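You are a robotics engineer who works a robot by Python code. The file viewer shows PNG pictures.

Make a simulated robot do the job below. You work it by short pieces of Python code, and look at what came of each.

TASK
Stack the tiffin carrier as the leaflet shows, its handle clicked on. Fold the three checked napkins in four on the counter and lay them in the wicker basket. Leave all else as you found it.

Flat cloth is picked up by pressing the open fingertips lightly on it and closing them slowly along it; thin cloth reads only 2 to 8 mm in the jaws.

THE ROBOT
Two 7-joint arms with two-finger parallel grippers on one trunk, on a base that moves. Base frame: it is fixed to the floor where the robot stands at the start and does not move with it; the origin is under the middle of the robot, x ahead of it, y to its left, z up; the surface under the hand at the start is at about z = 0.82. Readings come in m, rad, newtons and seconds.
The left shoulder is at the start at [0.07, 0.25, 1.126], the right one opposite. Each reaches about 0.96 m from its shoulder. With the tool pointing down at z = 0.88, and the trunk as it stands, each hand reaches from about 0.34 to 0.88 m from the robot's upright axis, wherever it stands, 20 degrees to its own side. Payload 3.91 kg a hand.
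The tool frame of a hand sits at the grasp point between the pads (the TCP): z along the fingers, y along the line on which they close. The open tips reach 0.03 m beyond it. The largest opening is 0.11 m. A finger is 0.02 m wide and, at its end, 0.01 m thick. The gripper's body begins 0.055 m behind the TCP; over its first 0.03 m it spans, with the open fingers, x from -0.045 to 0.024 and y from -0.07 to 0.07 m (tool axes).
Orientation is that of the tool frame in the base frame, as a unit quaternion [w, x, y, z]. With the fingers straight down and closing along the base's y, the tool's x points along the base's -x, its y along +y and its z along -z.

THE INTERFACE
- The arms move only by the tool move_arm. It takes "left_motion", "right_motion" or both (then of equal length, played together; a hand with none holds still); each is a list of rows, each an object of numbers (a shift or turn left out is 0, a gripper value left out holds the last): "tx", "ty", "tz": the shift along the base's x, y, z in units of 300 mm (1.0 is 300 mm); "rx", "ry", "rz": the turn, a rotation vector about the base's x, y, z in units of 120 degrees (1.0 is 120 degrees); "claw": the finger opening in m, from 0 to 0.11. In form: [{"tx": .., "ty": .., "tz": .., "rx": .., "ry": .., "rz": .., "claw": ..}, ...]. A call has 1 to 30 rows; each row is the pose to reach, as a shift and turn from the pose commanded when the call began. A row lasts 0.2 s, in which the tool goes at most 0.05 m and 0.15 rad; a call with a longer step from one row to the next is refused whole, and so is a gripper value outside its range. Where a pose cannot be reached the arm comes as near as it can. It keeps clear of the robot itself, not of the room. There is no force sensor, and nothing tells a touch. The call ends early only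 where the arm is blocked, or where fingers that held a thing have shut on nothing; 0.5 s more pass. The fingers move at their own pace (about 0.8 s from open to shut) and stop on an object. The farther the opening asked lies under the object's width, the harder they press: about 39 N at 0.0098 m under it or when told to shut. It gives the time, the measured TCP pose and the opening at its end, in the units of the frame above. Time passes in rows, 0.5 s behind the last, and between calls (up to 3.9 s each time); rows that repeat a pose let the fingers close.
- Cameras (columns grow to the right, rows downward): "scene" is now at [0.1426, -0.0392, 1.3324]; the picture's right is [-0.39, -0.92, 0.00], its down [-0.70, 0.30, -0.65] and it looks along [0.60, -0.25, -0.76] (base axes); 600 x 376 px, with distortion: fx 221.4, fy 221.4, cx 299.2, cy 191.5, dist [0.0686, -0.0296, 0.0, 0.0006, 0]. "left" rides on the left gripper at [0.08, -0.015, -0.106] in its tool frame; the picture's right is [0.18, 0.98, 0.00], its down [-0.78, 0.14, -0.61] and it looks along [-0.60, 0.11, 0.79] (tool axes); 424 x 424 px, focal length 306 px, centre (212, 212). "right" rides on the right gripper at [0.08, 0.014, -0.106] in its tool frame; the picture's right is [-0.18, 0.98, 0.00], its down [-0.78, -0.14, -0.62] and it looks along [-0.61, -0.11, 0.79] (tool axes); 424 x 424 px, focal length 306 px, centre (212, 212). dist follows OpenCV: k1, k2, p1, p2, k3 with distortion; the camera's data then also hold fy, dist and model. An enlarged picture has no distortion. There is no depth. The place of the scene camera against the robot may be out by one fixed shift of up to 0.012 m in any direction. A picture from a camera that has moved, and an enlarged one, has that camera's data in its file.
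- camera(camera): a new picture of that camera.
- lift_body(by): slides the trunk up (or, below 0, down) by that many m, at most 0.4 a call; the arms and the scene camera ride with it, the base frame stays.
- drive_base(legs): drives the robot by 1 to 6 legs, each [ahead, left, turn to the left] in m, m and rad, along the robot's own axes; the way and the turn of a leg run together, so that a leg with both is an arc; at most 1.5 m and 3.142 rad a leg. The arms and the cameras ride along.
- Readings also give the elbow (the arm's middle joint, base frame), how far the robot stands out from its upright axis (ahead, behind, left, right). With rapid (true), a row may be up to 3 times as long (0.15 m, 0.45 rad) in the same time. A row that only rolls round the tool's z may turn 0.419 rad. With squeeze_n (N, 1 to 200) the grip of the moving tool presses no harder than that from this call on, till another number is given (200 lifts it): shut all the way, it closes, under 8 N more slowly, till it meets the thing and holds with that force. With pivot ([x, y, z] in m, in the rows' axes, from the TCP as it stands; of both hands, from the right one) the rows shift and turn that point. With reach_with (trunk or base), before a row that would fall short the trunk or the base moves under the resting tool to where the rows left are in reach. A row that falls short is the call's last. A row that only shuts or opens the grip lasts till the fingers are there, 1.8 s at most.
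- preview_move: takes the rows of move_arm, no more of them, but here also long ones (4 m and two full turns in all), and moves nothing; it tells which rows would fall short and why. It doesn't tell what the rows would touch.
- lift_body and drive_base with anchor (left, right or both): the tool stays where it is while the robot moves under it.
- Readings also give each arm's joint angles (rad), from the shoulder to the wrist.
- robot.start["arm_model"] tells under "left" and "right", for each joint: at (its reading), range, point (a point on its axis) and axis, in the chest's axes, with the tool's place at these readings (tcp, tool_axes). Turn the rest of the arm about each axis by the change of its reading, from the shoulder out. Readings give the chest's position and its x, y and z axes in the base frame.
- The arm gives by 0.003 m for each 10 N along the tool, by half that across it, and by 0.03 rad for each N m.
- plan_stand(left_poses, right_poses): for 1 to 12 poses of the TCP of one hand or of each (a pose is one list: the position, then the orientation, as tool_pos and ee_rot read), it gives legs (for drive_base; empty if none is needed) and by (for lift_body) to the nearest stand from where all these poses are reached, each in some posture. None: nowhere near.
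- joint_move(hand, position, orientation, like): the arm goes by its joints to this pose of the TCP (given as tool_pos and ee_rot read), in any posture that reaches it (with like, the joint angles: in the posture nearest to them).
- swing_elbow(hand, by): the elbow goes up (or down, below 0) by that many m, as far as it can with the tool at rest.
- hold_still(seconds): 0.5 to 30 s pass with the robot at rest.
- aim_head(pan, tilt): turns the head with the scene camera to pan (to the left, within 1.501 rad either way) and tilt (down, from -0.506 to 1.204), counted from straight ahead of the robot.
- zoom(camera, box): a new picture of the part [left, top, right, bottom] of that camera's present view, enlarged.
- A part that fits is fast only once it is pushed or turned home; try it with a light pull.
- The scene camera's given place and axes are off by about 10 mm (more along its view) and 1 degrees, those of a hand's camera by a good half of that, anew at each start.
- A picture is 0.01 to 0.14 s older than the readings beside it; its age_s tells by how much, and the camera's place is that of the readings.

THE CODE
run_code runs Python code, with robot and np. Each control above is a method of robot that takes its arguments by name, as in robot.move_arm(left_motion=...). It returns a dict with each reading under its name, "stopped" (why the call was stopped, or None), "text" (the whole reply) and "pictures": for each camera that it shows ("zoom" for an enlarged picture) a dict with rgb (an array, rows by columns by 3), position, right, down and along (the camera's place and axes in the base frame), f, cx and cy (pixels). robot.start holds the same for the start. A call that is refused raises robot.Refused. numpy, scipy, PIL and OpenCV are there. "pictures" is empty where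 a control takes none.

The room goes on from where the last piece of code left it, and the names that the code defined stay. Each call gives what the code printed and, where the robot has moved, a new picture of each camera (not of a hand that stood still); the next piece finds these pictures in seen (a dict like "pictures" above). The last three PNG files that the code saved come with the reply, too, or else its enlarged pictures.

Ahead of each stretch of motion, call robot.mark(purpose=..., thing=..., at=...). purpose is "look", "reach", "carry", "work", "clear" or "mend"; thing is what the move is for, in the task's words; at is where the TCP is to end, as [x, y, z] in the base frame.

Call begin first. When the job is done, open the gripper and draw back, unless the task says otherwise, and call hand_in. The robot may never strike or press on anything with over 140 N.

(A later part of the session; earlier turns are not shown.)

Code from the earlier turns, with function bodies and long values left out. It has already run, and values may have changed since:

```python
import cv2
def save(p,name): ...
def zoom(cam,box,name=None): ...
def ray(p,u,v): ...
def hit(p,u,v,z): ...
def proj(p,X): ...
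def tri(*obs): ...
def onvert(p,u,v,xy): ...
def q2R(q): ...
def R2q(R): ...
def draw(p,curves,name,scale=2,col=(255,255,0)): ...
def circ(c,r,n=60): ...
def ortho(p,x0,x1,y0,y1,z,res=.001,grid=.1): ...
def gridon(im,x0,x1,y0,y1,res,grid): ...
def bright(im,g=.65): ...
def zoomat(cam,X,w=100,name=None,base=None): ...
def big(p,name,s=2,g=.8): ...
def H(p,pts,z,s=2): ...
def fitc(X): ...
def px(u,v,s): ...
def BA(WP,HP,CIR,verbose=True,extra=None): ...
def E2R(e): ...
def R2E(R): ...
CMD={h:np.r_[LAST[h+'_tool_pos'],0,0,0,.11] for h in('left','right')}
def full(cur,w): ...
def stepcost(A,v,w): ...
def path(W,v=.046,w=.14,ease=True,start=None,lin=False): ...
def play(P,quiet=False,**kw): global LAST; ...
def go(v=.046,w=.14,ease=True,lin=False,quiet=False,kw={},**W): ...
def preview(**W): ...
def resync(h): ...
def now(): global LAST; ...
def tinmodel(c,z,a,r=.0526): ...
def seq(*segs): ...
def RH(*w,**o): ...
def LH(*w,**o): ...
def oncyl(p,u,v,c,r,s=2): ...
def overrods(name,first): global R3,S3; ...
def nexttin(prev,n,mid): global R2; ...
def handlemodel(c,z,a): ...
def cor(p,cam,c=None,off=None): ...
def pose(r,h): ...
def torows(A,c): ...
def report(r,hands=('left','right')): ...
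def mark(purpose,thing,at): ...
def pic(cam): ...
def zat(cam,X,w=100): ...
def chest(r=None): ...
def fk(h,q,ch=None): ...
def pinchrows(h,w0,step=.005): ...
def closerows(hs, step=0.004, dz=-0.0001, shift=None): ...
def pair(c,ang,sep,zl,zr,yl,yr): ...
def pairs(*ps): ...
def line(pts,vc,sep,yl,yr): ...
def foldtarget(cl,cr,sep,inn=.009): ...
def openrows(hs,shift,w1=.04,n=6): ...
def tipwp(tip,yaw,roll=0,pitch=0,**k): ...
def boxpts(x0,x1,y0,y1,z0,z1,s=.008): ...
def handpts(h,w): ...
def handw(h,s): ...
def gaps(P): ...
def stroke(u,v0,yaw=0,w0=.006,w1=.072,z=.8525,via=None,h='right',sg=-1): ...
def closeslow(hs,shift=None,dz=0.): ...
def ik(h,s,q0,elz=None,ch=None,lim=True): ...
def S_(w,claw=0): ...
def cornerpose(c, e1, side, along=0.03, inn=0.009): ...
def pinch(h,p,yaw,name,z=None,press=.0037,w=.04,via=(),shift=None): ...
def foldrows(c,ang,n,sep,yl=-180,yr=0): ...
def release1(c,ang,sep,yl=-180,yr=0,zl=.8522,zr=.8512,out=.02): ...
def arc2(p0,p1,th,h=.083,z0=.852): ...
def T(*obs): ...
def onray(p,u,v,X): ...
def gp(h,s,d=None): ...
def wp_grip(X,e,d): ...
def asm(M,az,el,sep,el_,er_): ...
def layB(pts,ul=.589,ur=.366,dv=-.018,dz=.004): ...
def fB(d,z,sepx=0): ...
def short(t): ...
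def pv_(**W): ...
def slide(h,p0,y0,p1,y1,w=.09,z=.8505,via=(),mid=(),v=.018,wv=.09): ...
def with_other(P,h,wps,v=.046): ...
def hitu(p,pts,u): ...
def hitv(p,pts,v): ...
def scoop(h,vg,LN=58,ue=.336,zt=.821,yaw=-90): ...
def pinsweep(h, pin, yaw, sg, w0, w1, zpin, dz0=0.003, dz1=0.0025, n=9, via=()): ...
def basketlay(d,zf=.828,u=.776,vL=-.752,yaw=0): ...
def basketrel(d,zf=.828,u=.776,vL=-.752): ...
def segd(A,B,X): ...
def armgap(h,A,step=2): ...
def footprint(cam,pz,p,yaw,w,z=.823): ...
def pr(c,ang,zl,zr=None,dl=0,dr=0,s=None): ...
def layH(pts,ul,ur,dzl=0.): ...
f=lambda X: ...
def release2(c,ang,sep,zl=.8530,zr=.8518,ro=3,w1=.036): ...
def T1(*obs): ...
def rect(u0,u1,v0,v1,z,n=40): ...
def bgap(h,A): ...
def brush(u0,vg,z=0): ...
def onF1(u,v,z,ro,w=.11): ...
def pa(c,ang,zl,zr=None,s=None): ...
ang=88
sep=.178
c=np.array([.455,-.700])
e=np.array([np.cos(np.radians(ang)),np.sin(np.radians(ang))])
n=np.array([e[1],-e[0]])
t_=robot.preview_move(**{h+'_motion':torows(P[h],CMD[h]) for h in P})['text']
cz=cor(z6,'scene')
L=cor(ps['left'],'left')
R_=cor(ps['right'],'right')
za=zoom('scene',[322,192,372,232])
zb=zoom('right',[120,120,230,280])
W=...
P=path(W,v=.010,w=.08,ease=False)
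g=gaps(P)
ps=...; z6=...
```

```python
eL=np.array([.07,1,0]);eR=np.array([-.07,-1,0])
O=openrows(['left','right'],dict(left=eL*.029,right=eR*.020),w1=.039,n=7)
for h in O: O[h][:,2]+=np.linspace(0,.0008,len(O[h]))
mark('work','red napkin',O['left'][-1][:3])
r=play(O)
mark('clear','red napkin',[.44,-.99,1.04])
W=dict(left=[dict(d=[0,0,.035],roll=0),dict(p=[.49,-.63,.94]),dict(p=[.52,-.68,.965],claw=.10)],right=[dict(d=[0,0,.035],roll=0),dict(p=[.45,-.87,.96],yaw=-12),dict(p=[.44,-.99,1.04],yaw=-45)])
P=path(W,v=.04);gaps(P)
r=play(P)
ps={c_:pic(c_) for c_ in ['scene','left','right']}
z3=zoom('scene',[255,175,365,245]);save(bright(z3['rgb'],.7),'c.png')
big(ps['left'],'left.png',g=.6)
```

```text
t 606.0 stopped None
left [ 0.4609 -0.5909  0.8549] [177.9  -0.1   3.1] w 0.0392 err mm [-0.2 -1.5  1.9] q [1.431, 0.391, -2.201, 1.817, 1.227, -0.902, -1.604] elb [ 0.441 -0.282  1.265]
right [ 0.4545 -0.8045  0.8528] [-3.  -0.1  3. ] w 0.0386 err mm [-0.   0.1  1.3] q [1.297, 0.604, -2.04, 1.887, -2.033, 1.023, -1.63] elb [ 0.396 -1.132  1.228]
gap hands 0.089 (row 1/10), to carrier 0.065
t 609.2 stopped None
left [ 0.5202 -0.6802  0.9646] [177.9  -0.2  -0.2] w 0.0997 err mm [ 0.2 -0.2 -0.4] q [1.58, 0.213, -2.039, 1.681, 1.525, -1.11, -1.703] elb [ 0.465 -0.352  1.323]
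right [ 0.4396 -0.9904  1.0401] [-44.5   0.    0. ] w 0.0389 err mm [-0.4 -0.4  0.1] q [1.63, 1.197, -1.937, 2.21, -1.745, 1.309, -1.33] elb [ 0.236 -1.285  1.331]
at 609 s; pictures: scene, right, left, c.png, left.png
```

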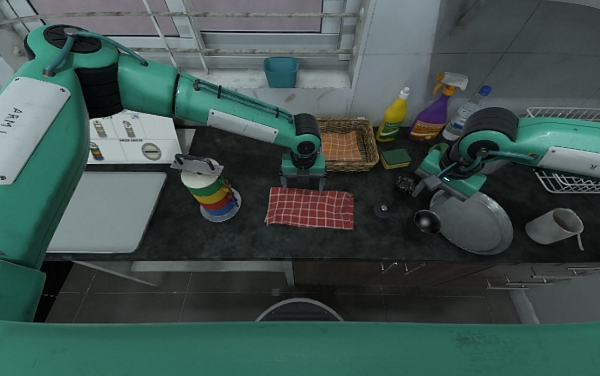

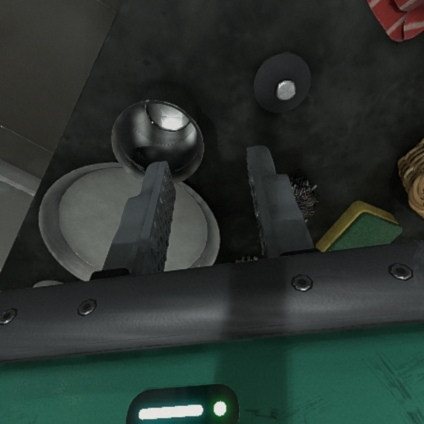

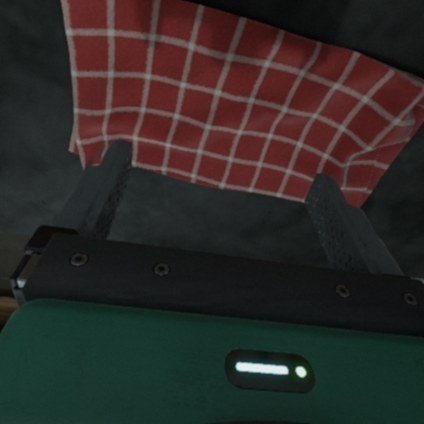

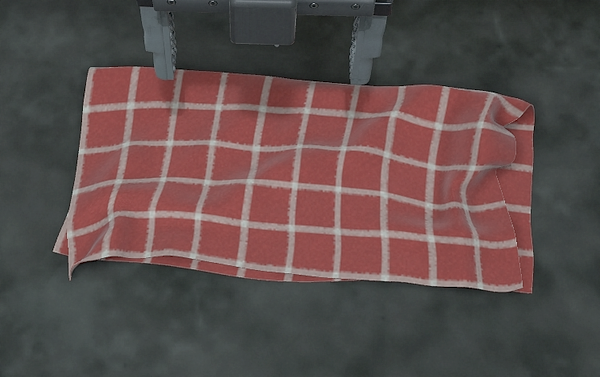

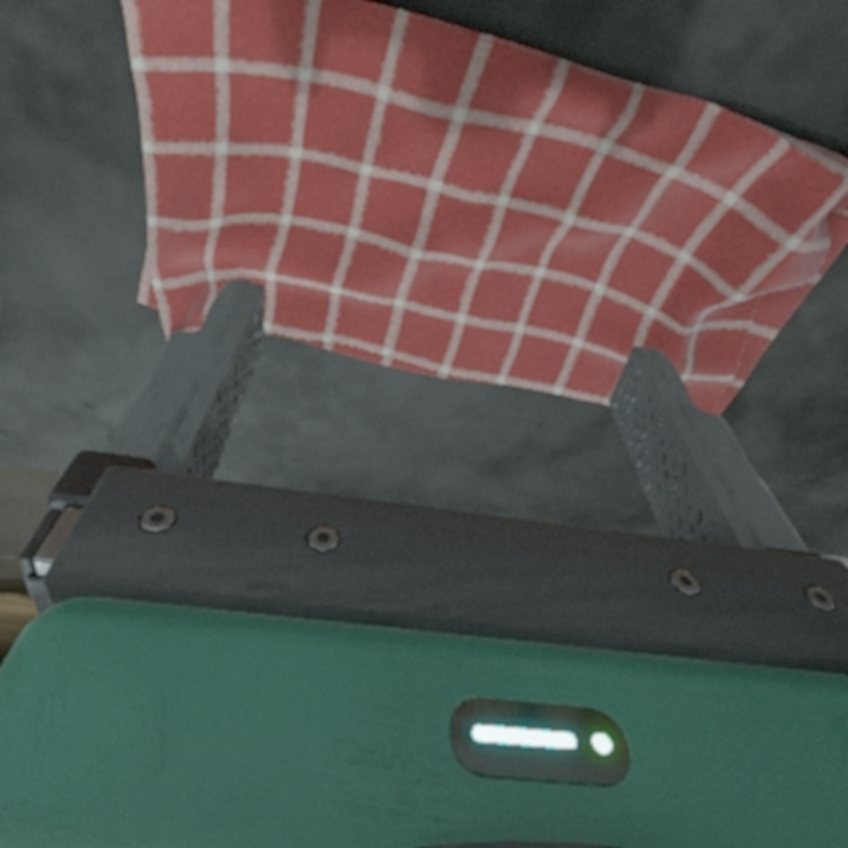

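```python
za=zoom('scene',[325,185,365,235]);save(bright(za['rgb'],.6),'a.png')
zb=zoom('scene',[258,195,298,235]);save(bright(zb['rgb'],.6),'b.png')
zc=zoom('left',[310,50,424,220]);save(bright(cv2.resize(zc['rgb'],None,fx=1.5,fy=1.5),.5),'c.png')
cz=cor(z3,'scene');print(H(cz,[(53,252),(70,280),(90,68),(533,108),(533,292),(521,287),(516,140),(495,170),(505,125),(300,282),(300,82)],.823,s=1).round(3))
L=cor(ps['left'],'left');print(H(L,[(138,300),(166,340),(122,0),(720,415),(847,240),(445,378),(490,36)],.823).round(3))
```

```text
[[ 0.459 -0.55   0.823]
 [ 0.44  -0.562  0.823]
 [ 0.596 -0.564  0.823]
 [ 0.562 -0.863  0.823]
 [ 0.431 -0.846  0.823]
 [ 0.434 -0.839  0.823]
 [ 0.538 -0.849  0.823]
 [ 0.516 -0.832  0.823]
 [ 0.549 -0.843  0.823]
 [ 0.438 -0.704  0.823]
 [ 0.584 -0.708  0.823]]
[[ 0.458 -0.551  0.823]
 [ 0.438 -0.561  0.823]
 [ 0.574 -0.561  0.823]
 [ 0.433 -0.846  0.823]
 [ 0.532 -0.858  0.823]
 [ 0.436 -0.698  0.823]
 [ 0.582 -0.689  0.823]]
at 609 s; pictures: a.png, b.png, c.png
```

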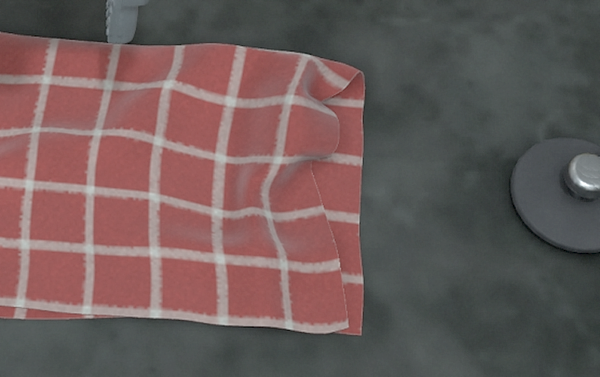

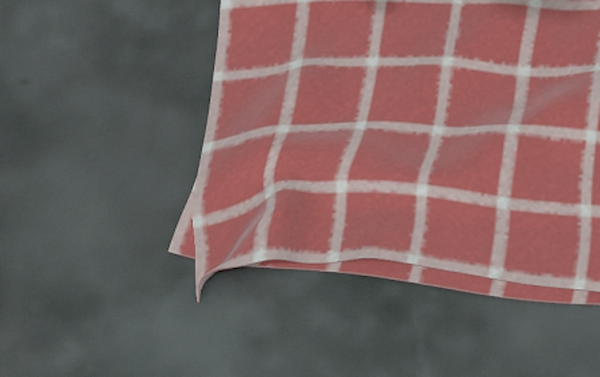

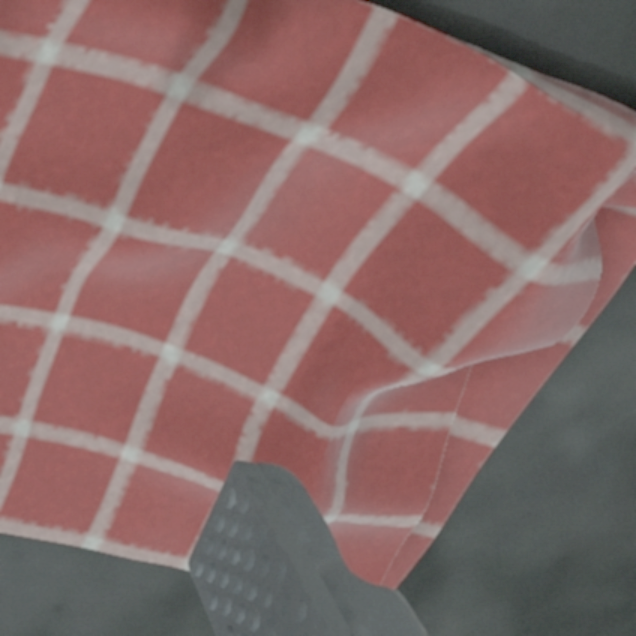

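```python
vs=-.66
PS=slide('right',[.513,-.7075],-5.7,[.459,vs],-89.2,w=.10,z=.8486,via=[dict(p=[.47,-.88,.97],yaw=-20,claw=.08),dict(p=[.51,-.735,.90],yaw=-7,claw=.10)],wv=.10)
WL=[dict(p=[.45,-.58,1.06]),dict(p=[.38,-.44,1.14]),dict(p=[.38,-.24,1.14],claw=.08)]
P=with_other(PS,'left',WL,v=.046);print(len(P['right']));gaps(P);armgap('left',P['left']);bgap('right',P['right'])
print(robot.preview_move(**{h+'_motion':torows(P[h][1::2],CMD[h]) for h in P})['text'])
# the scoop and the second fold for the right hand, previewed from here
Wall=[dict(p=[.459,vs,.88],yaw=-90),tipwp([.345,vs,.885],-90,roll=25),tipwp([.292,vs,.845],-90,roll=50),tipwp([.29,vs,.817],-90,roll=55),tipwp([.337,vs,.822],-90,roll=55),tipwp([.335,vs,.884],-90,roll=35),tipwp([.43,vs,.933],-90,roll=3),tipwp([.532,vs,.866],-90,roll=-28),tipwp([.56,vs,.842],-90,roll=-36)]
print(pv_(right=Wall))
for u_ in [.545,.57]: bgap('right',[full(CMD['right'],tipwp([u_,vs,.842],-90,roll=-32))])
```

```text
29
gap hands 0.146 (row 3/29), to carrier 0.070
arm-carrier gap 0.151 elbow [ 0.463 -0.337  1.334] last elbow [ 0.082 -0.02   1.324] maxerr 0.0000
basket gap 0.093 row 10/29
every row is in reach
right hand would fall short: row 4, 12, 13, 14, 15 (row 4: the arm would meet the other arm; short by 0.054 m and 0.122 rad; another posture of the ar
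basket gap 0.016 row 0/1
basket gap 0.015 row 0/1
at 609 s; pictures: scene
```

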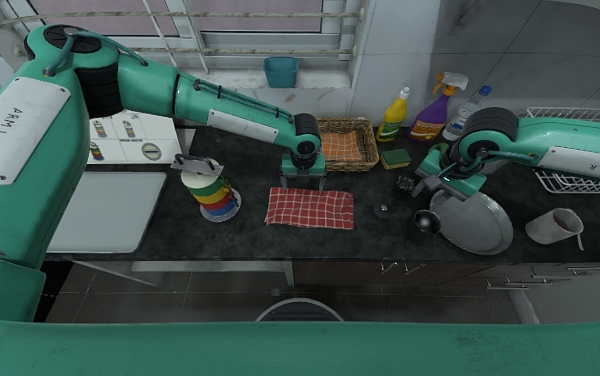

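```python
vs=-.655
PS=slide('right',[.513,-.7075],-5.7,[.459,vs],-89.2,w=.10,z=.8486,via=[dict(p=[.47,-.88,.97],yaw=-20,claw=.08),dict(p=[.51,-.735,.90],yaw=-7,claw=.10)],wv=.10)
WL=[dict(p=[.45,-.58,1.06]),dict(p=[.38,-.45,1.14]),dict(p=[.37,-.28,1.15],claw=.08)]
P=with_other(PS,'left',WL,v=.046);print(len(P['right']));g=gaps(P);armgap('left',P['left'])
t_=robot.preview_move(**{h+'_motion':torows(P[h],CMD[h]) for h in P})['text'];print(t_)
if 'every row' in t_:
    mark('work','red napkin',[.459,vs,.8486])
    r=play(P)
    ps={c_:pic(c_) for c_ in ['scene','right']}
    z3=zoom('scene',[240,175,360,285]);save(bright(z3['rgb'],.7),'c.png')
    big(ps['right'],'right.png',g=.7)
```

```text
29
gap hands 0.147 (row 3/29), to carrier 0.070
arm-carrier gap 0.151 elbow [ 0.463 -0.337  1.334] last elbow [ 0.105 -0.021  1.337] maxerr 0.0000
every row is in reach
t 616.1 stopped None
right [ 0.4586 -0.6556  0.8787] [-88.8  -0.1  -0.2] w 0.0988 err mm [-0.4 -0.6  0.1] q [1.159, 0.284, -1.784, 1.721, -2.025, 1.326, -0.051] elb [ 0.427 -1.013  1.169]
left [ 0.3706 -0.28    1.1495] [177.6   0.    0.2] w 0.0798 err mm [ 0.6 -0.  -0.5] q [2.093, 1.532, -2.058, 2.372, 1.607, -1.578, -2.349] elb [ 0.103 -0.021  1.337]
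at 616 s; pictures: scene, right, left, c.png, right.png
```

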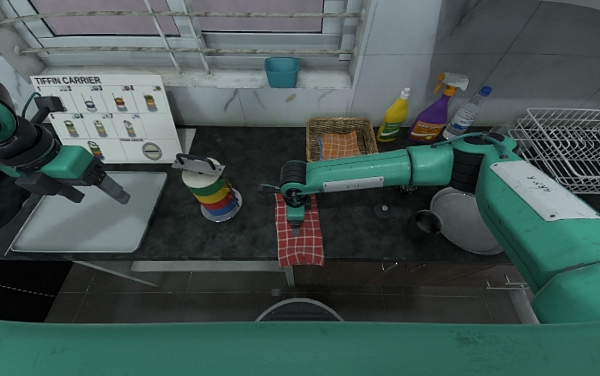

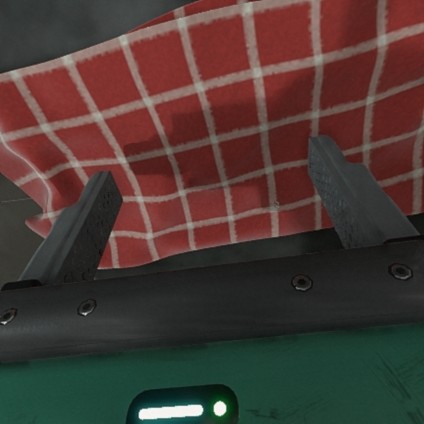

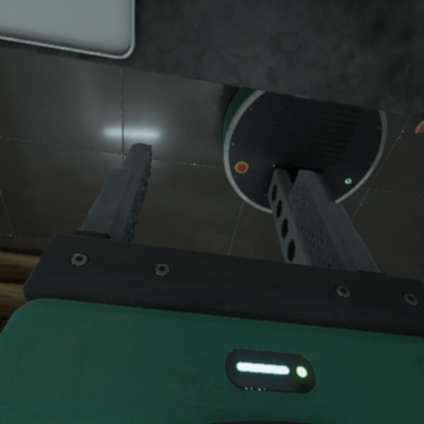

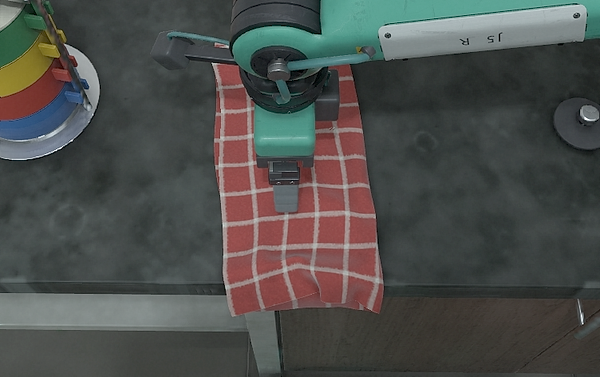

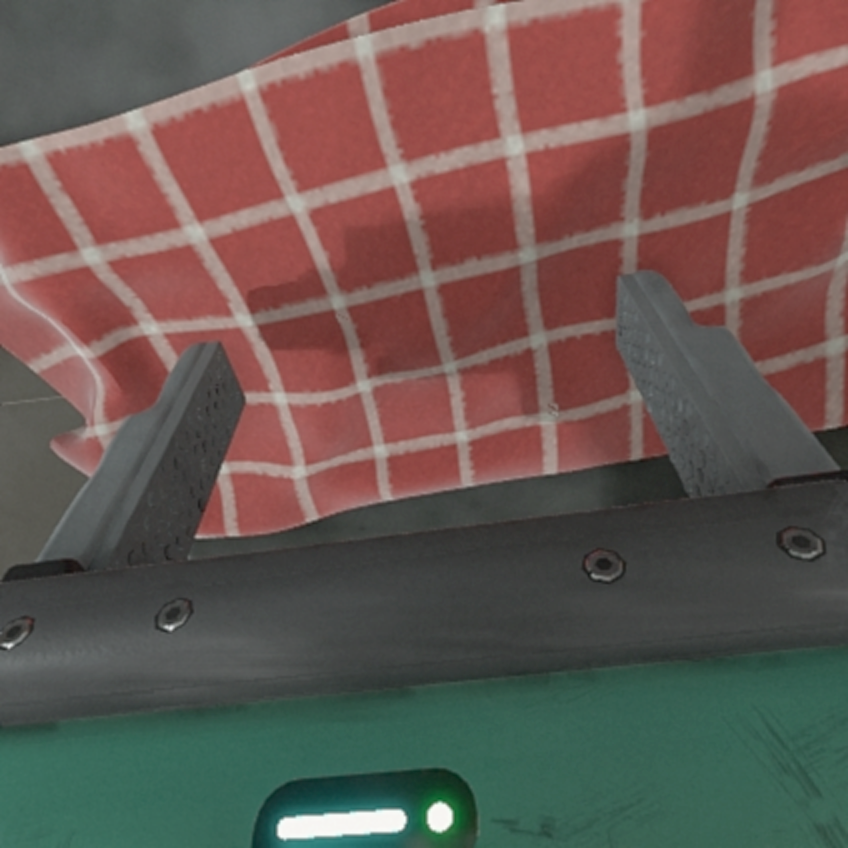

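```python
cz=cor(z3,'scene')
Q=H(cz,[(232,316),(381,313),(305,308),(213,62),(352,66),(218,175),(368,175)],.818,s=1);print(Q.round(3))
vg=round(float((Q[0,1]+Q[1,1])/2-.002),3);print(vg)
W=dict(right=[tipwp([.345,vg,.885],-90,roll=25,claw=.08),tipwp([.292,vg,.845],-90,roll=49,claw=.065),tipwp([.289,vg,.818],-90,roll=55,claw=.06)])
P=path(W,v=.04);gaps(P)
t_=robot.preview_move(right_motion=torows(P['right'],CMD['right']))['text'];print(t_)
if 'every row' in t_:
    mark('reach','red napkin',W['right'][-1]['p'])
    r=play(P)
    ps={c_:pic(c_) for c_ in ['scene','right']}
    z3=zoom('scene',[240,175,360,285]);save(bright(z3['rgb'],.7),'c.png')
    big(ps['right'],'right.png',g=.7)
```

```text
[[ 0.312 -0.608  0.818]
 [ 0.315 -0.74   0.818]
 [ 0.319 -0.672  0.818]
 [ 0.575 -0.576  0.818]
 [ 0.57  -0.724  0.818]
 [ 0.446 -0.588  0.818]
 [ 0.446 -0.735  0.818]]
-0.676
gap hands 0.236 (row 1/9), to carrier 0.091
right hand would fall short: row 9 (row 9: joint 3, 5, 6 at its end (1 is at the shoulder); short by 0.012 m and 0.035 rad; another posture of the arm reaches the last pose; with reach_with the robot looks for a place from which the rows are in reach)
at 616 s; pictures: scene
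```

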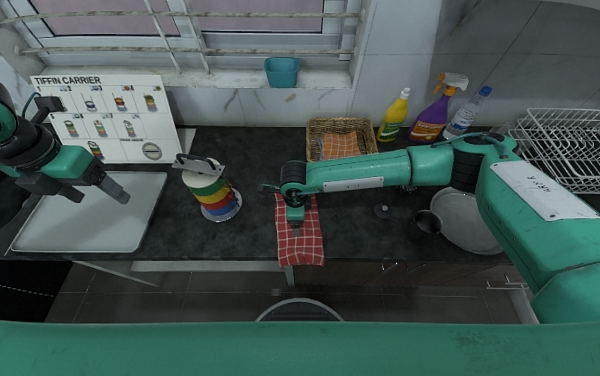

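```python
def trial(ro,LN,yaw,u0=.289):
    W=dict(right=[tipwp([.345,vg,.885],yaw,roll=25,claw=.08),tipwp([.294,vg,.845],yaw,roll=ro-5,claw=.065),tipwp([u0,vg,.818],yaw,roll=ro,claw=.06)])
    P=path(W,v=.04);old=CMD['right'].copy();CMD['right']=P['right'][-1].copy()
    S=scoop('right',vg,LN=LN,ue=.339,zt=.8205,yaw=yaw);CMD['right']=old
    A=np.vstack([P['right'],S['right']])
    return robot.preview_move(right_motion=torows(A,CMD['right']))['text'][:130],P,S
for a in [(50,55,-90),(48,52,-90),(50,55,-85),(52,55,-85),(46,50,-90),(50,55,-95)]: print(a,trial(*a)[0])
```

```text
(50, 55, -90) right hand would fall short: row 11, 12, 13, 14, 15 (row 11: joint 3, 5 at its end (1 is at the shoulder); short by 0.01 m and 0.0
(48, 52, -90) every row is in reach
(50, 55, -85) right hand would fall short: row 9, 10, 11, 12, 13, 14, 15, 16, 17 (row 9: joint 3, 5 at its end (1 is at the shoulder); short by 
(52, 55, -85) right hand would fall short: row 8, 9, 10, 11, 12, 13, 14, 15, 16, 17 (row 8: joint 3, 5 at its end (1 is at the shoulder); short 
(46, 50, -90) every row is in reach
(50, 55, -95) every row is in reach
at 616 s; pictures: scene
```

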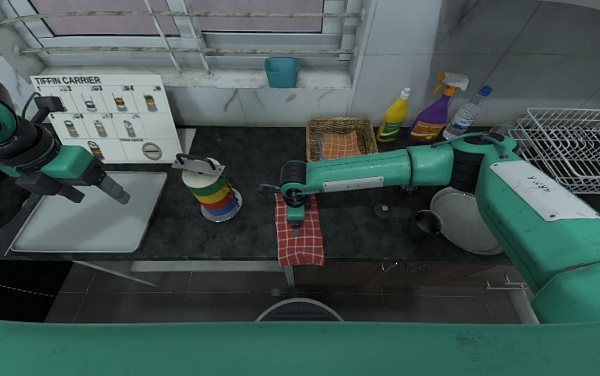

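```python
t_,P,S=trial(49,53,-92);print(t_)
if 'every row' in t_:
    mark('reach','red napkin',P['right'][-1][:3])
    r=play(P)
    ps={c_:pic(c_) for c_ in ['scene','right']}
    z3=zoom('scene',[240,175,360,285]);save(bright(z3['rgb'],.7),'c.png')
    big(ps['right'],'right.png',g=.7)
```

```text
every row is in reach
t 618.4 stopped None
right [ 0.2659 -0.6757  0.8378] [-91.8  -0.1  49.1] w 0.0616 err mm [-0.5 -0.5  0.1] q [1.056, -0.15, -2.519, 2.023, -2.864, 1.948, 1.096] elb [ 0.406 -0.848  1.12 ]
at 618 s; pictures: scene, right, c.png, right.png
```

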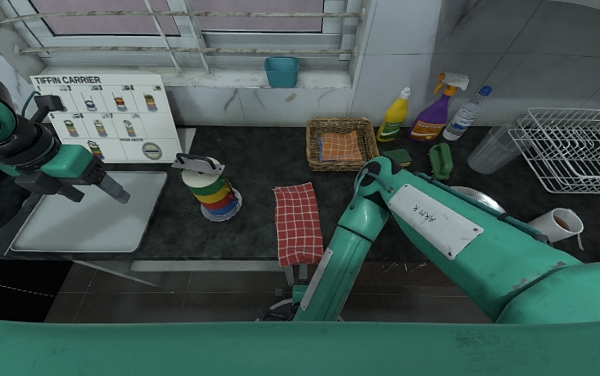

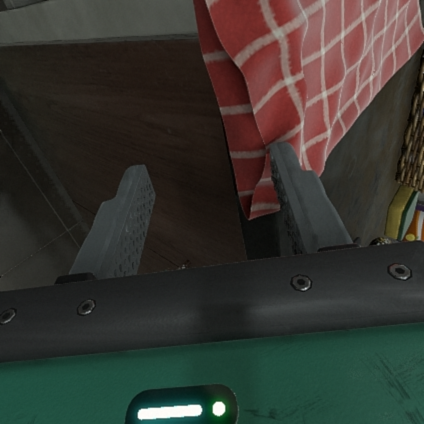

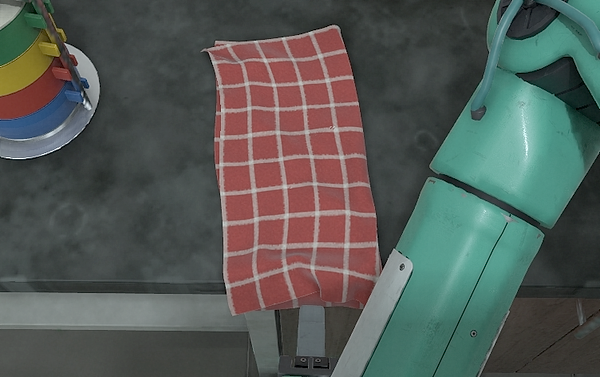

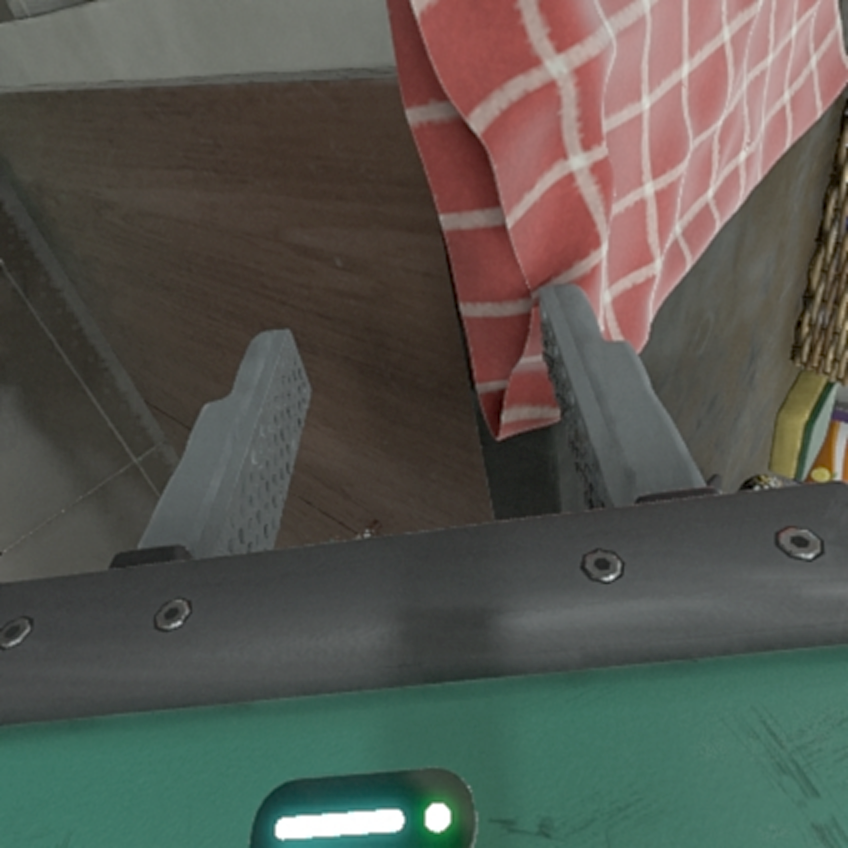

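```python
R_=cor(ps['right'],'right');cz=cor(z3,'scene')
print('top edge',T1((R_,507/2,225/2),(cz,296,303)),T1((R_,477/2,127/2),(cz,263,308)))
print('crest',T1((R_,578/2,165/2),(cz,286,269)),T1((R_,605/2,252/2),(cz,313,267)))
print(hitv(R_,[(507,225),(530,290)],-.676).round(3),hitv(R_,[(441,222),(462,310)],-.676).round(3))
for a,b in [(578,165),(605,252),(507,225),(441,222),(462,310)]: print((a,b),[hitv(R_,[(a,b)],v_)[0].round(3) for v_ in(-.655,-.67,-.685)])
print('S',H(cz,[(286,269),(313,267),(296,303),(215,42),(338,26),(202,50)],.83,s=1).round(3))
for s in S['right']: 
    Rm=E2R(s[3:6]);print((s[:3]+Rm[:,2]*.03+Rm[:,1]*s[6]/2).round(3),(s[:3]+Rm[:,2]*.03-Rm[:,1]*s[6]/2).round(3))
```

```text
top edge (array([ 0.3234, -0.6621,  0.8217]), array([0.0026, 0.0026])) (array([ 0.3182, -0.6343,  0.8213]), array([0.0009, 0.0009]))
crest (array([ 0.3507, -0.6544,  0.8282]), array([0.0009, 0.0009])) (array([ 0.3502, -0.6786,  0.8362]), array([0.0009, 0.0009]))
[[ 0.356 -0.676  0.798]
 [ 0.322 -0.676  0.829]] [[ 0.352 -0.676  0.773]
 [ 0.306 -0.676  0.818]]
(578, 165) [array([ 0.355, -0.655,  0.826]), array([ 0.394, -0.67 ,  0.803]), array([ 0.432, -0.685,  0.781])]
(605, 252) [array([ 0.309, -0.655,  0.858]), array([ 0.337, -0.67 ,  0.844]), array([ 0.364, -0.685,  0.829])]
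(507, 225) [array([ 0.316, -0.655,  0.829]), array([ 0.344, -0.67 ,  0.807]), array([ 0.373, -0.685,  0.785])]
(441, 222) [array([ 0.313, -0.655,  0.81 ]), array([ 0.341, -0.67 ,  0.784]), array([ 0.369, -0.685,  0.757])]
(462, 310) [array([ 0.278, -0.655,  0.843]), array([ 0.298, -0.67 ,  0.825]), array([ 0.318, -0.685,  0.807])]
S [[ 0.35  -0.655  0.83 ]
 [ 0.351 -0.679  0.83 ]
 [ 0.32  -0.664  0.83 ]
 [ 0.592 -0.578  0.83 ]
 [ 0.612 -0.709  0.83 ]
 [ 0.582 -0.565  0.83 ]]
[ 0.329 -0.677  0.837] [ 0.291 -0.675  0.791]
[ 0.35  -0.677  0.834] [ 0.312 -0.675  0.787]
[ 0.37  -0.677  0.83 ] [ 0.334 -0.675  0.782]
[ 0.362 -0.676  0.83 ] [ 0.335 -0.676  0.794]
[ 0.352 -0.676  0.829] [ 0.335 -0.676  0.806]
[ 0.344 -0.676  0.827] [ 0.336 -0.676  0.816]
[ 0.338 -0.676  0.823] [ 0.338 -0.676  0.823]
[ 0.338 -0.676  0.823] [ 0.338 -0.676  0.823]
at 618 s; pictures: none, as the robot has not moved
```

```python
def scoop2(vg,LN=53,ue=.339,zt=.8205,yaw=-92):
    c=np.array([np.cos(np.radians(LN)),0,np.sin(np.radians(LN))])
    def w(du,dz,wd,claw=None): return tipwp(np.array([ue+du,vg,zt+dz])+c*wd/2,yaw,roll=LN,claw=wd if claw is None else claw)
    return seq(RH(w(-.035,-.036,.072),w(-.005,-.036,.072),v=.02,ease=False),RH(w(-.0045,-.022,.052),one=True),RH(w(-.004,-.010,.032),one=True),RH(w(-.003,-.003,.014),one=True),RH(w(-.002,.0015,.003,0.),one=True),RH(dict(claw=0.),one=True))
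vg=-.673
P=scoop2(vg)
t_=robot.preview_move(right_motion=torows(P['right'],CMD['right']))['text'];print(t_)
if 'every row' in t_:
    mark('reach','red napkin',P['right'][-1][:3])
    r=play(P)
    ps={c_:pic(c_) for c_ in ['scene','right']}
    z3=zoom('scene',[240,175,360,285]);save(bright(z3['rgb'],.7),'c.png')
    big(ps['right'],'right.png',g=.7)
```

```text
every row is in reach
t 620.3 stopped None
right [ 0.3133 -0.6729  0.842 ] [-91.9  -0.4  52.8] w 0.0028 err mm [-0.7 -0.7  0.7] q [1.138, -0.152, -2.527, 1.977, -2.855, 1.89, 1.089] elb [ 0.422 -0.847  1.15 ]
at 620 s; pictures: scene, right, c.png, right.png
```

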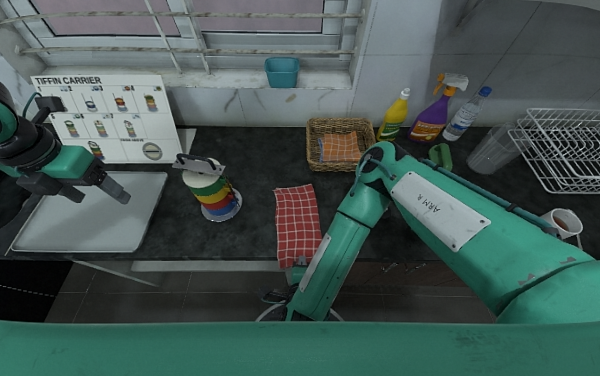

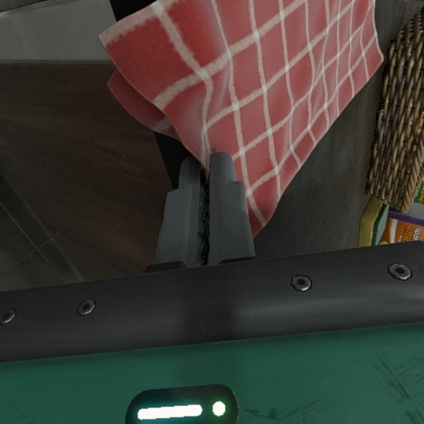

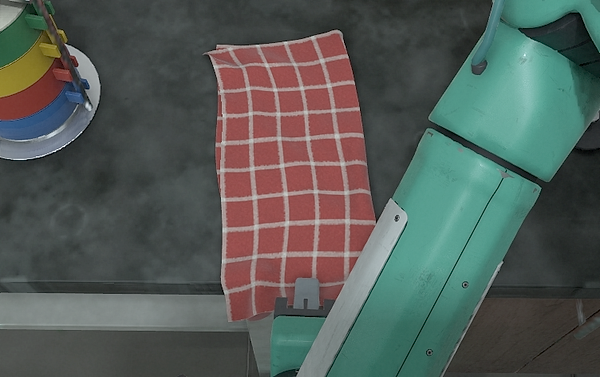

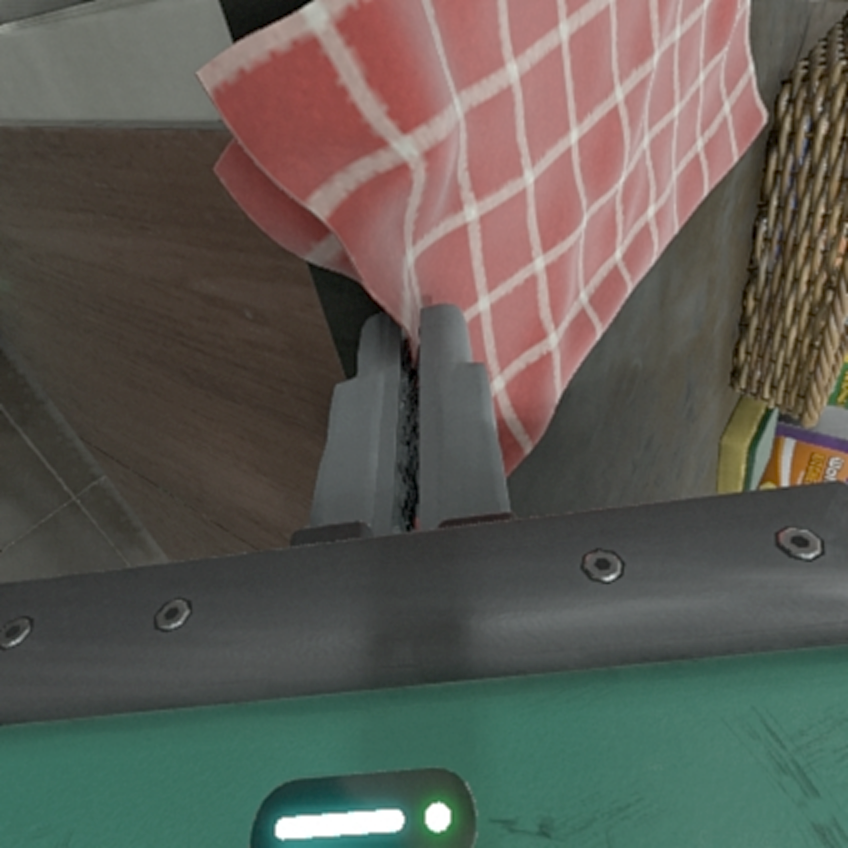

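```python
cz=cor(z3,'scene');R_=cor(ps['right'],'right')
print(H(cz,[(216,45),(341,30),(280,42)],.823,s=1).round(3),H(R_,[(767,122)],.824).round(3))
W=dict(right=[tipwp([.345,-.673,.855],-92,roll=45),tipwp([.38,-.670,.90],-91,roll=27),tipwp([.455,-.662,.931],-89,roll=3),tipwp([.52,-.656,.905],-87,roll=-16),tipwp([.56,-.652,.866],-85,roll=-28),tipwp([.571,-.651,.842],-85,roll=-32)])
P=path(W,v=.026,w=.12);print(len(P['right']));g=bgap('right',P['right']);gg=gaps(P);armgap('right',P['right'])
t_=robot.preview_move(right_motion=torows(P['right'],CMD['right']))['text'];print(t_)
if 'every row' in t_ and g>.015 and min(gg)>.03:
    mark('work','red napkin',W['right'][-1]['p'])
    r=play(P)
    ps={c_:pic(c_) for c_ in ['scene','right']}
    z3=zoom('scene',[250,165,350,245]);save(bright(z3['rgb'],.7),'c.png')
    big(ps['right'],'right.png',g=.7)
```

```text
[[ 0.594 -0.578  0.823]
 [ 0.613 -0.713  0.823]
 [ 0.597 -0.647  0.823]] [[ 0.676 -0.726  0.824]]
16
basket gap 0.025 row 15/16
gap hands 0.221 (row 6/16), to carrier 0.083
arm-carrier gap 0.173 elbow [ 0.457 -0.986  1.254] last elbow [ 0.439 -0.87   1.181] maxerr 0.0000
every row is in reach
t 624.0 stopped None
right [ 0.5864 -0.6499  0.867 ] [-85.   -0.1 -32.1] w 0.0028 err mm [-0.4 -0.3 -0.4] q [1.237, -0.059, -1.902, 0.719, -1.201, 1.55, -0.911] elb [ 0.445 -0.876  1.192]
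at 624 s; pictures: scene, right, c.png, right.png
```

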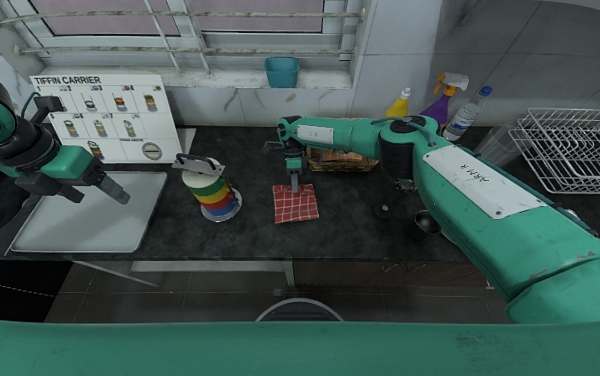

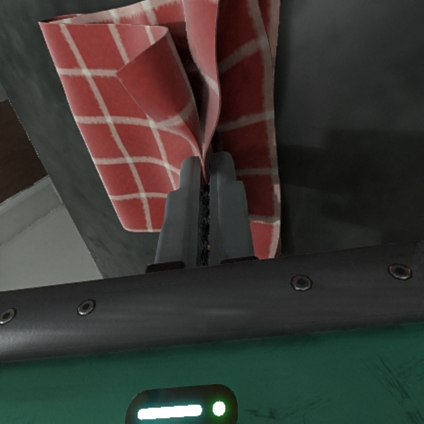

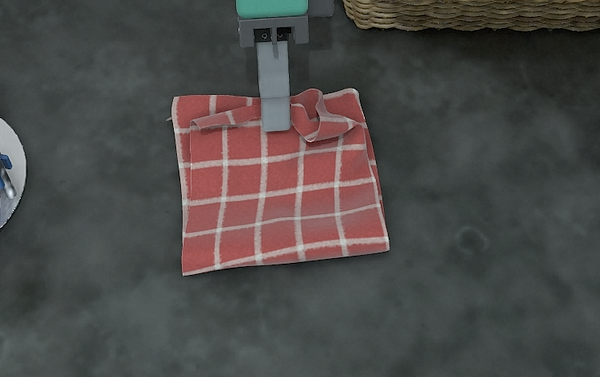

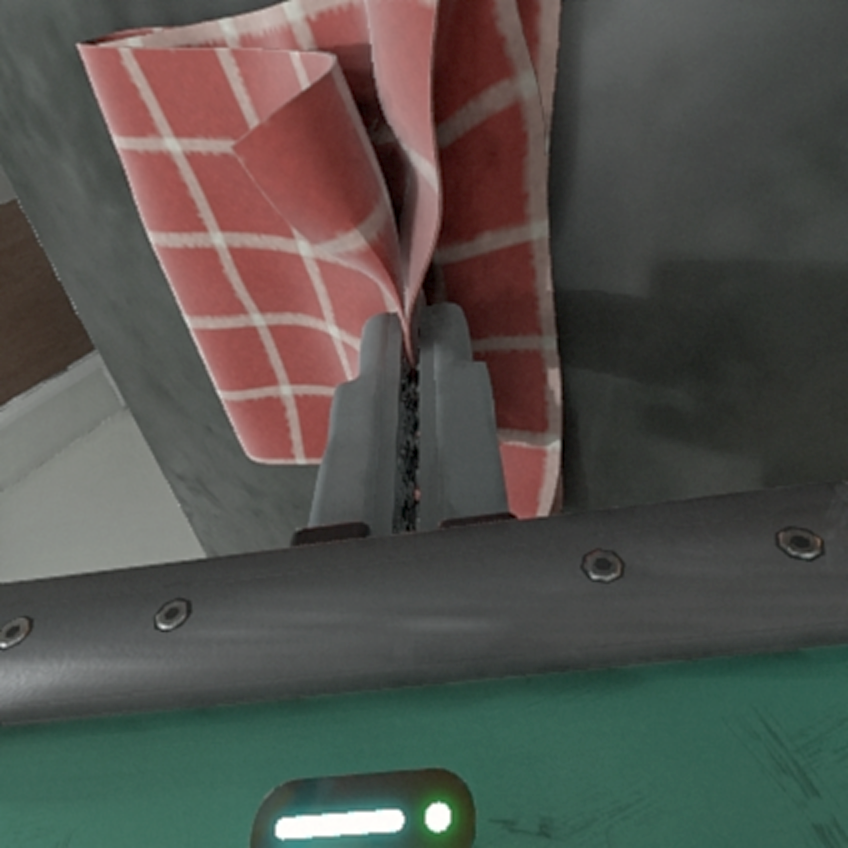

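```python
def brushR(p0,yaw,z=-.001):
    a=np.radians(yaw+90);e=np.array([np.cos(a),np.sin(a),0]);p0=np.array([*p0,0.])
    w=lambda s,zz,ro,**k:tipwp(p0+e*s+[0,0,zz+z],yaw,roll=ro,**k)
    return seq(RH(w(0,.841,-30,claw=.018),one=True),RH(w(.002,.840,-25),one=True),RH(w(.006,.838,-19),one=True),
      RH(w(.016,.835,-11),w(.03,.833,-3),w(.05,.832,0),v=.014,w=.1,ease=False),RH(dict(d=[-.003,0,.04]),dict(p=[.56,-.665,.95],claw=.016),v=.03))
B=brushR([.571,-.651],-85);g=bgap('right',B['right']);print(len(B['right']))
t_=robot.preview_move(right_motion=torows(B['right'],CMD['right']))['text'];print(t_)
if g>.015 and 'every row' in t_:
    mark('work','red napkin',[.621,-.647,.861])
    r=play(B)
    ps={c_:pic(c_) for c_ in ['scene','right']}
    z3=zoom('scene',[255,172,340,237]);save(bright(z3['rgb'],.7),'c.png')
    big(ps['right'],'right.png',g=.7)
```

```text
basket gap 0.027 row 0/14
14
every row is in reach
t 627.3 stopped None
right [ 0.5597 -0.6663  0.9498] [-84.9  -0.2  -0.2] w 0.0176 err mm [-0.3 -1.3 -0.2] q [1.543, 0.209, -2.033, 1.552, -1.592, 1.105, -0.304] elb [ 0.467 -0.985  1.309]
at 627 s; pictures: scene, right, c.png, right.png
```

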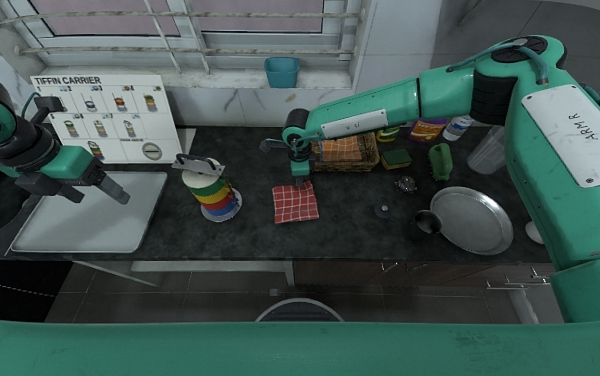

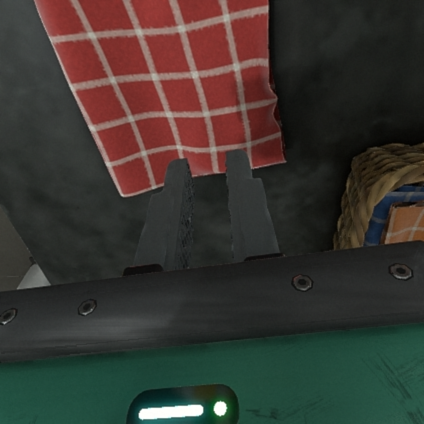

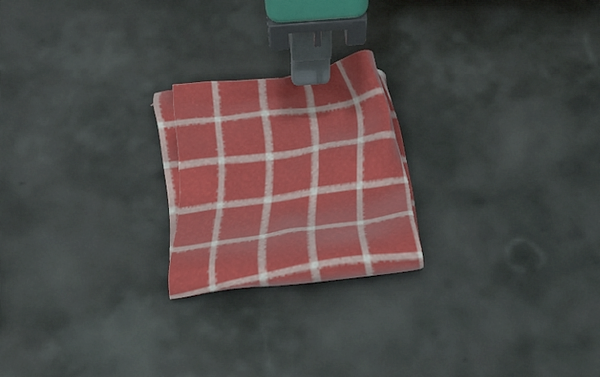

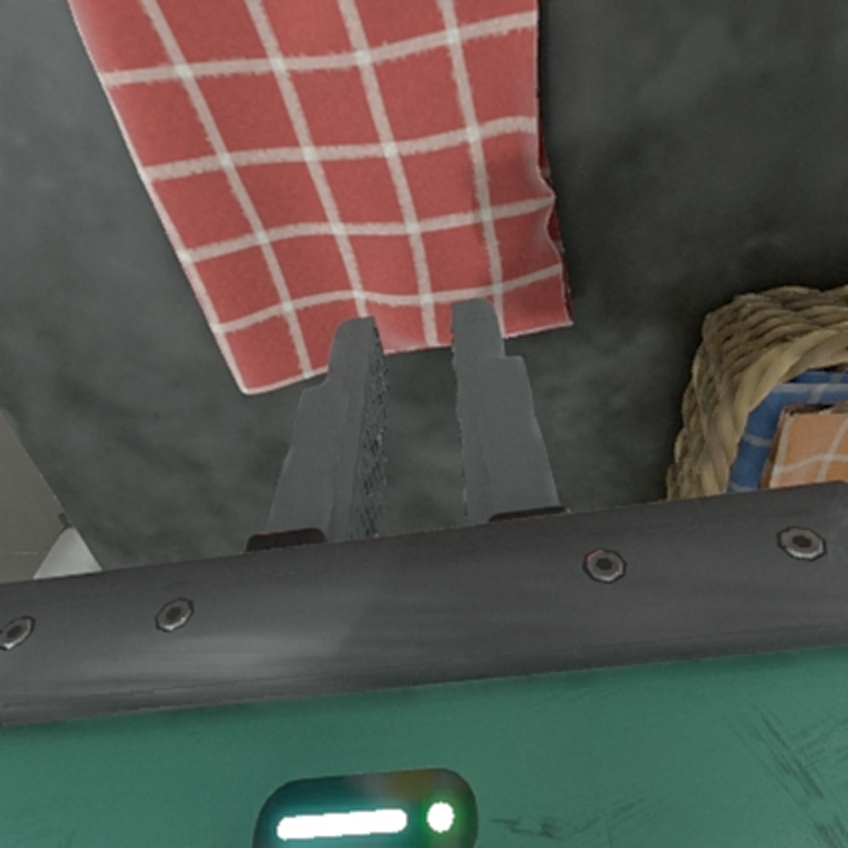

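```python
cz=cor(z3,'scene');R_=cor(ps['right'],'right')
Q=H(cz,[(169,299),(424,268),(386,73),(155,93),(173,84),(405,165)],.825,s=1);print(Q.round(3))
Q2=H(R_,[(246,394),(573,323),(400,352),(70,0),(538,0)],.825);print(Q2.round(3))
d=Q2[1]-Q2[0];ea=np.degrees(np.arctan2(d[1],d[0]));d=Q[2]-Q[1];print(ea,np.degrees(np.arctan2(d[1],d[0])))
```

```text
[[ 0.451 -0.584  0.825]
 [ 0.47  -0.732  0.825]
 [ 0.607 -0.715  0.825]
 [ 0.592 -0.567  0.825]
 [ 0.599 -0.578  0.825]
 [ 0.539 -0.724  0.825]]
[[ 0.47  -0.741  0.825]
 [ 0.618 -0.717  0.825]
 [ 0.544 -0.725  0.825]
 [ 0.456 -0.589  0.825]
 [ 0.601 -0.602  0.825]]
9.10399728661437 7.411332476737571
at 627 s; pictures: none, as the robot has not moved
```

```python
P=slide('right',[.532,-.655],-47,[.382,-.627],-145.5,w=.066,z=.8497,wv=.13);g=gaps(P);bgap('right',P['right']);print(len(P['right']))
t_=robot.preview_move(right_motion=torows(P['right'],CMD['right']))['text'];print(t_)
if min(g)>.03 and 'every row' in t_:
    mark('work','red napkin',[.382,-.627,.8497])
    r=play(P)
    ps={c_:pic(c_) for c_ in ['scene','right']}
    z3=zoom('scene',[245,205,345,285]);save(bright(z3['rgb'],.7),'c.png')
    big(ps['right'],'right.png',g=.7)
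```

```text
gap hands 0.243 (row 23/24), to carrier 0.068
basket gap 0.081 row 6/24
24
every row is in reach
t 632.6 stopped None
right [ 0.3818 -0.628   0.8799] [-145.1   -0.1   -0.2] w 0.0658 err mm [-0.2 -1.   0.2] q [1.279, 0.168, -1.997, 1.854, -2.004, 1.215, 1.22] elb [ 0.45  -0.968  1.206]
at 633 s; pictures: scene, right, c.png, right.png
```

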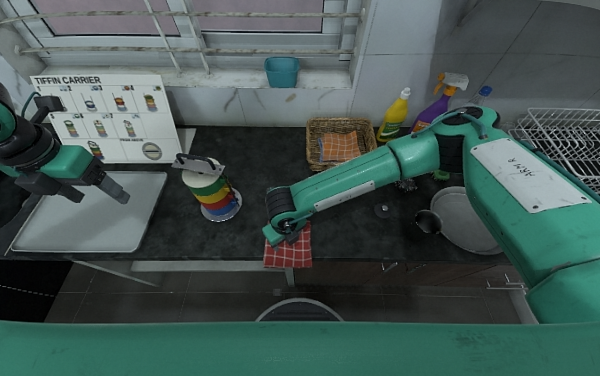

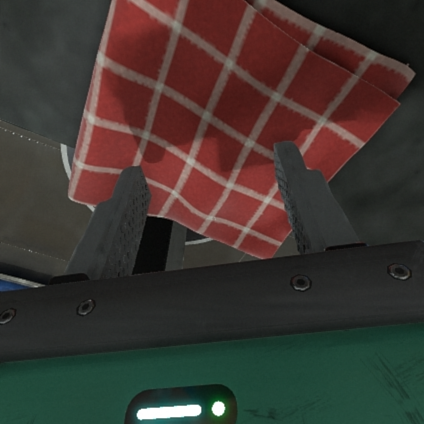

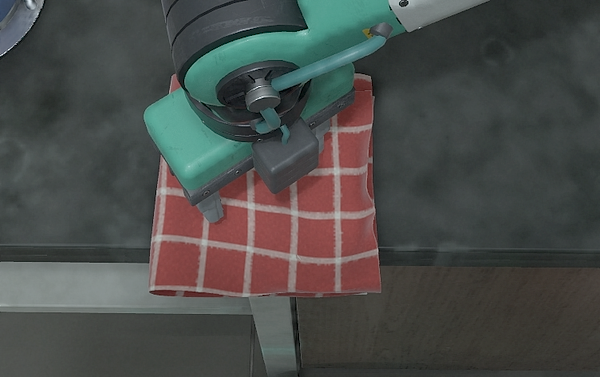

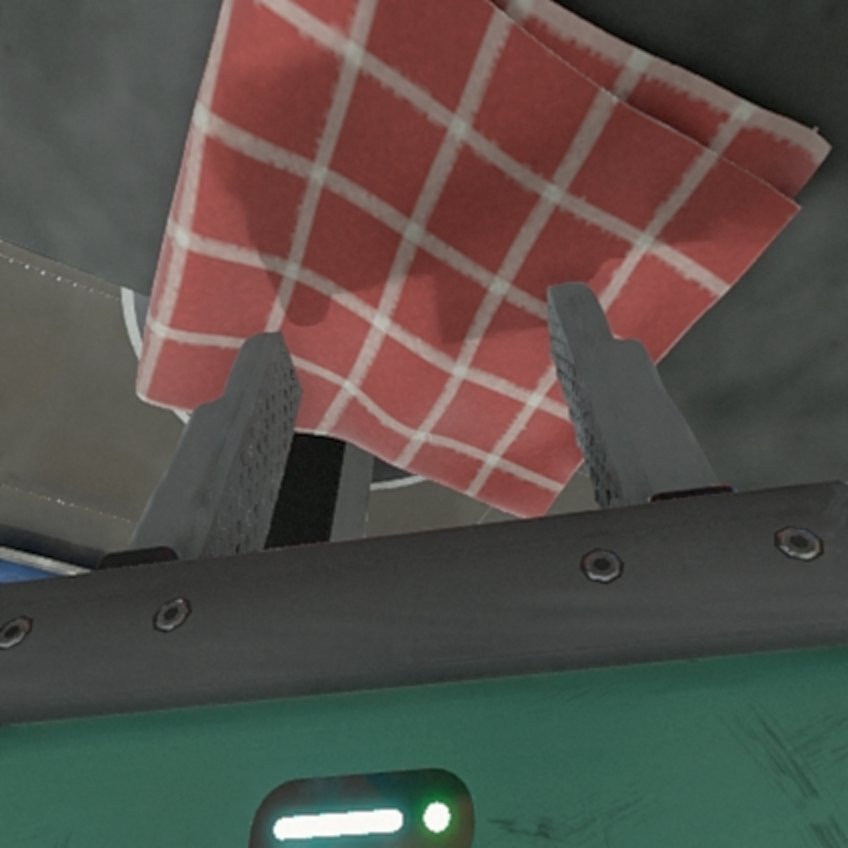

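```python
cz=cor(z3,'scene');print(H(cz,[(150,292),(381,292),(265,296)],.818,s=1).round(3))
vg=-.631
W=dict(right=[tipwp([.345,vg,.885],-112,roll=18,claw=.066),tipwp([.292,vg,.848],-93,roll=46,claw=.064),tipwp([.286,vg,.818],-90,roll=52,claw=.06)])
P=path(W,v=.04);gaps(P)
old=CMD['right'].copy();CMD['right']=P['right'][-1].copy();S=scoop('right',vg,LN=54,ue=.339,zt=.8205);CMD['right']=old
t_=robot.preview_move(right_motion=torows(np.vstack([P['right'],S['right']]),CMD['right']))['text'];print(t_,len(P['right']))
if 'every row' in t_:
    mark('reach','red napkin',S['right'][-1][:3])
    r=play(P)
    ps={c_:pic(c_) for c_ in ['scene','right']}
    z3=zoom('scene',[245,205,345,285]);save(bright(z3['rgb'],.7),'c.png')
    big(ps['right'],'right.png',g=.7)
```

```text
[[ 0.313 -0.557  0.818]
 [ 0.313 -0.705  0.818]
 [ 0.31  -0.631  0.818]]
gap hands 0.191 (row 4/12), to carrier 0.098
every row is in reach 12
t 635.5 stopped None
right [ 0.2614 -0.6317  0.8368] [-90.   -0.4  51.9] w 0.0588 err mm [-1.  -0.7  0.3] q [1.086, -0.325, -2.56, 1.929, -2.744, 1.929, 1.157] elb [ 0.395 -0.781  1.139]
at 636 s; pictures: scene, right, c.png, right.png
```

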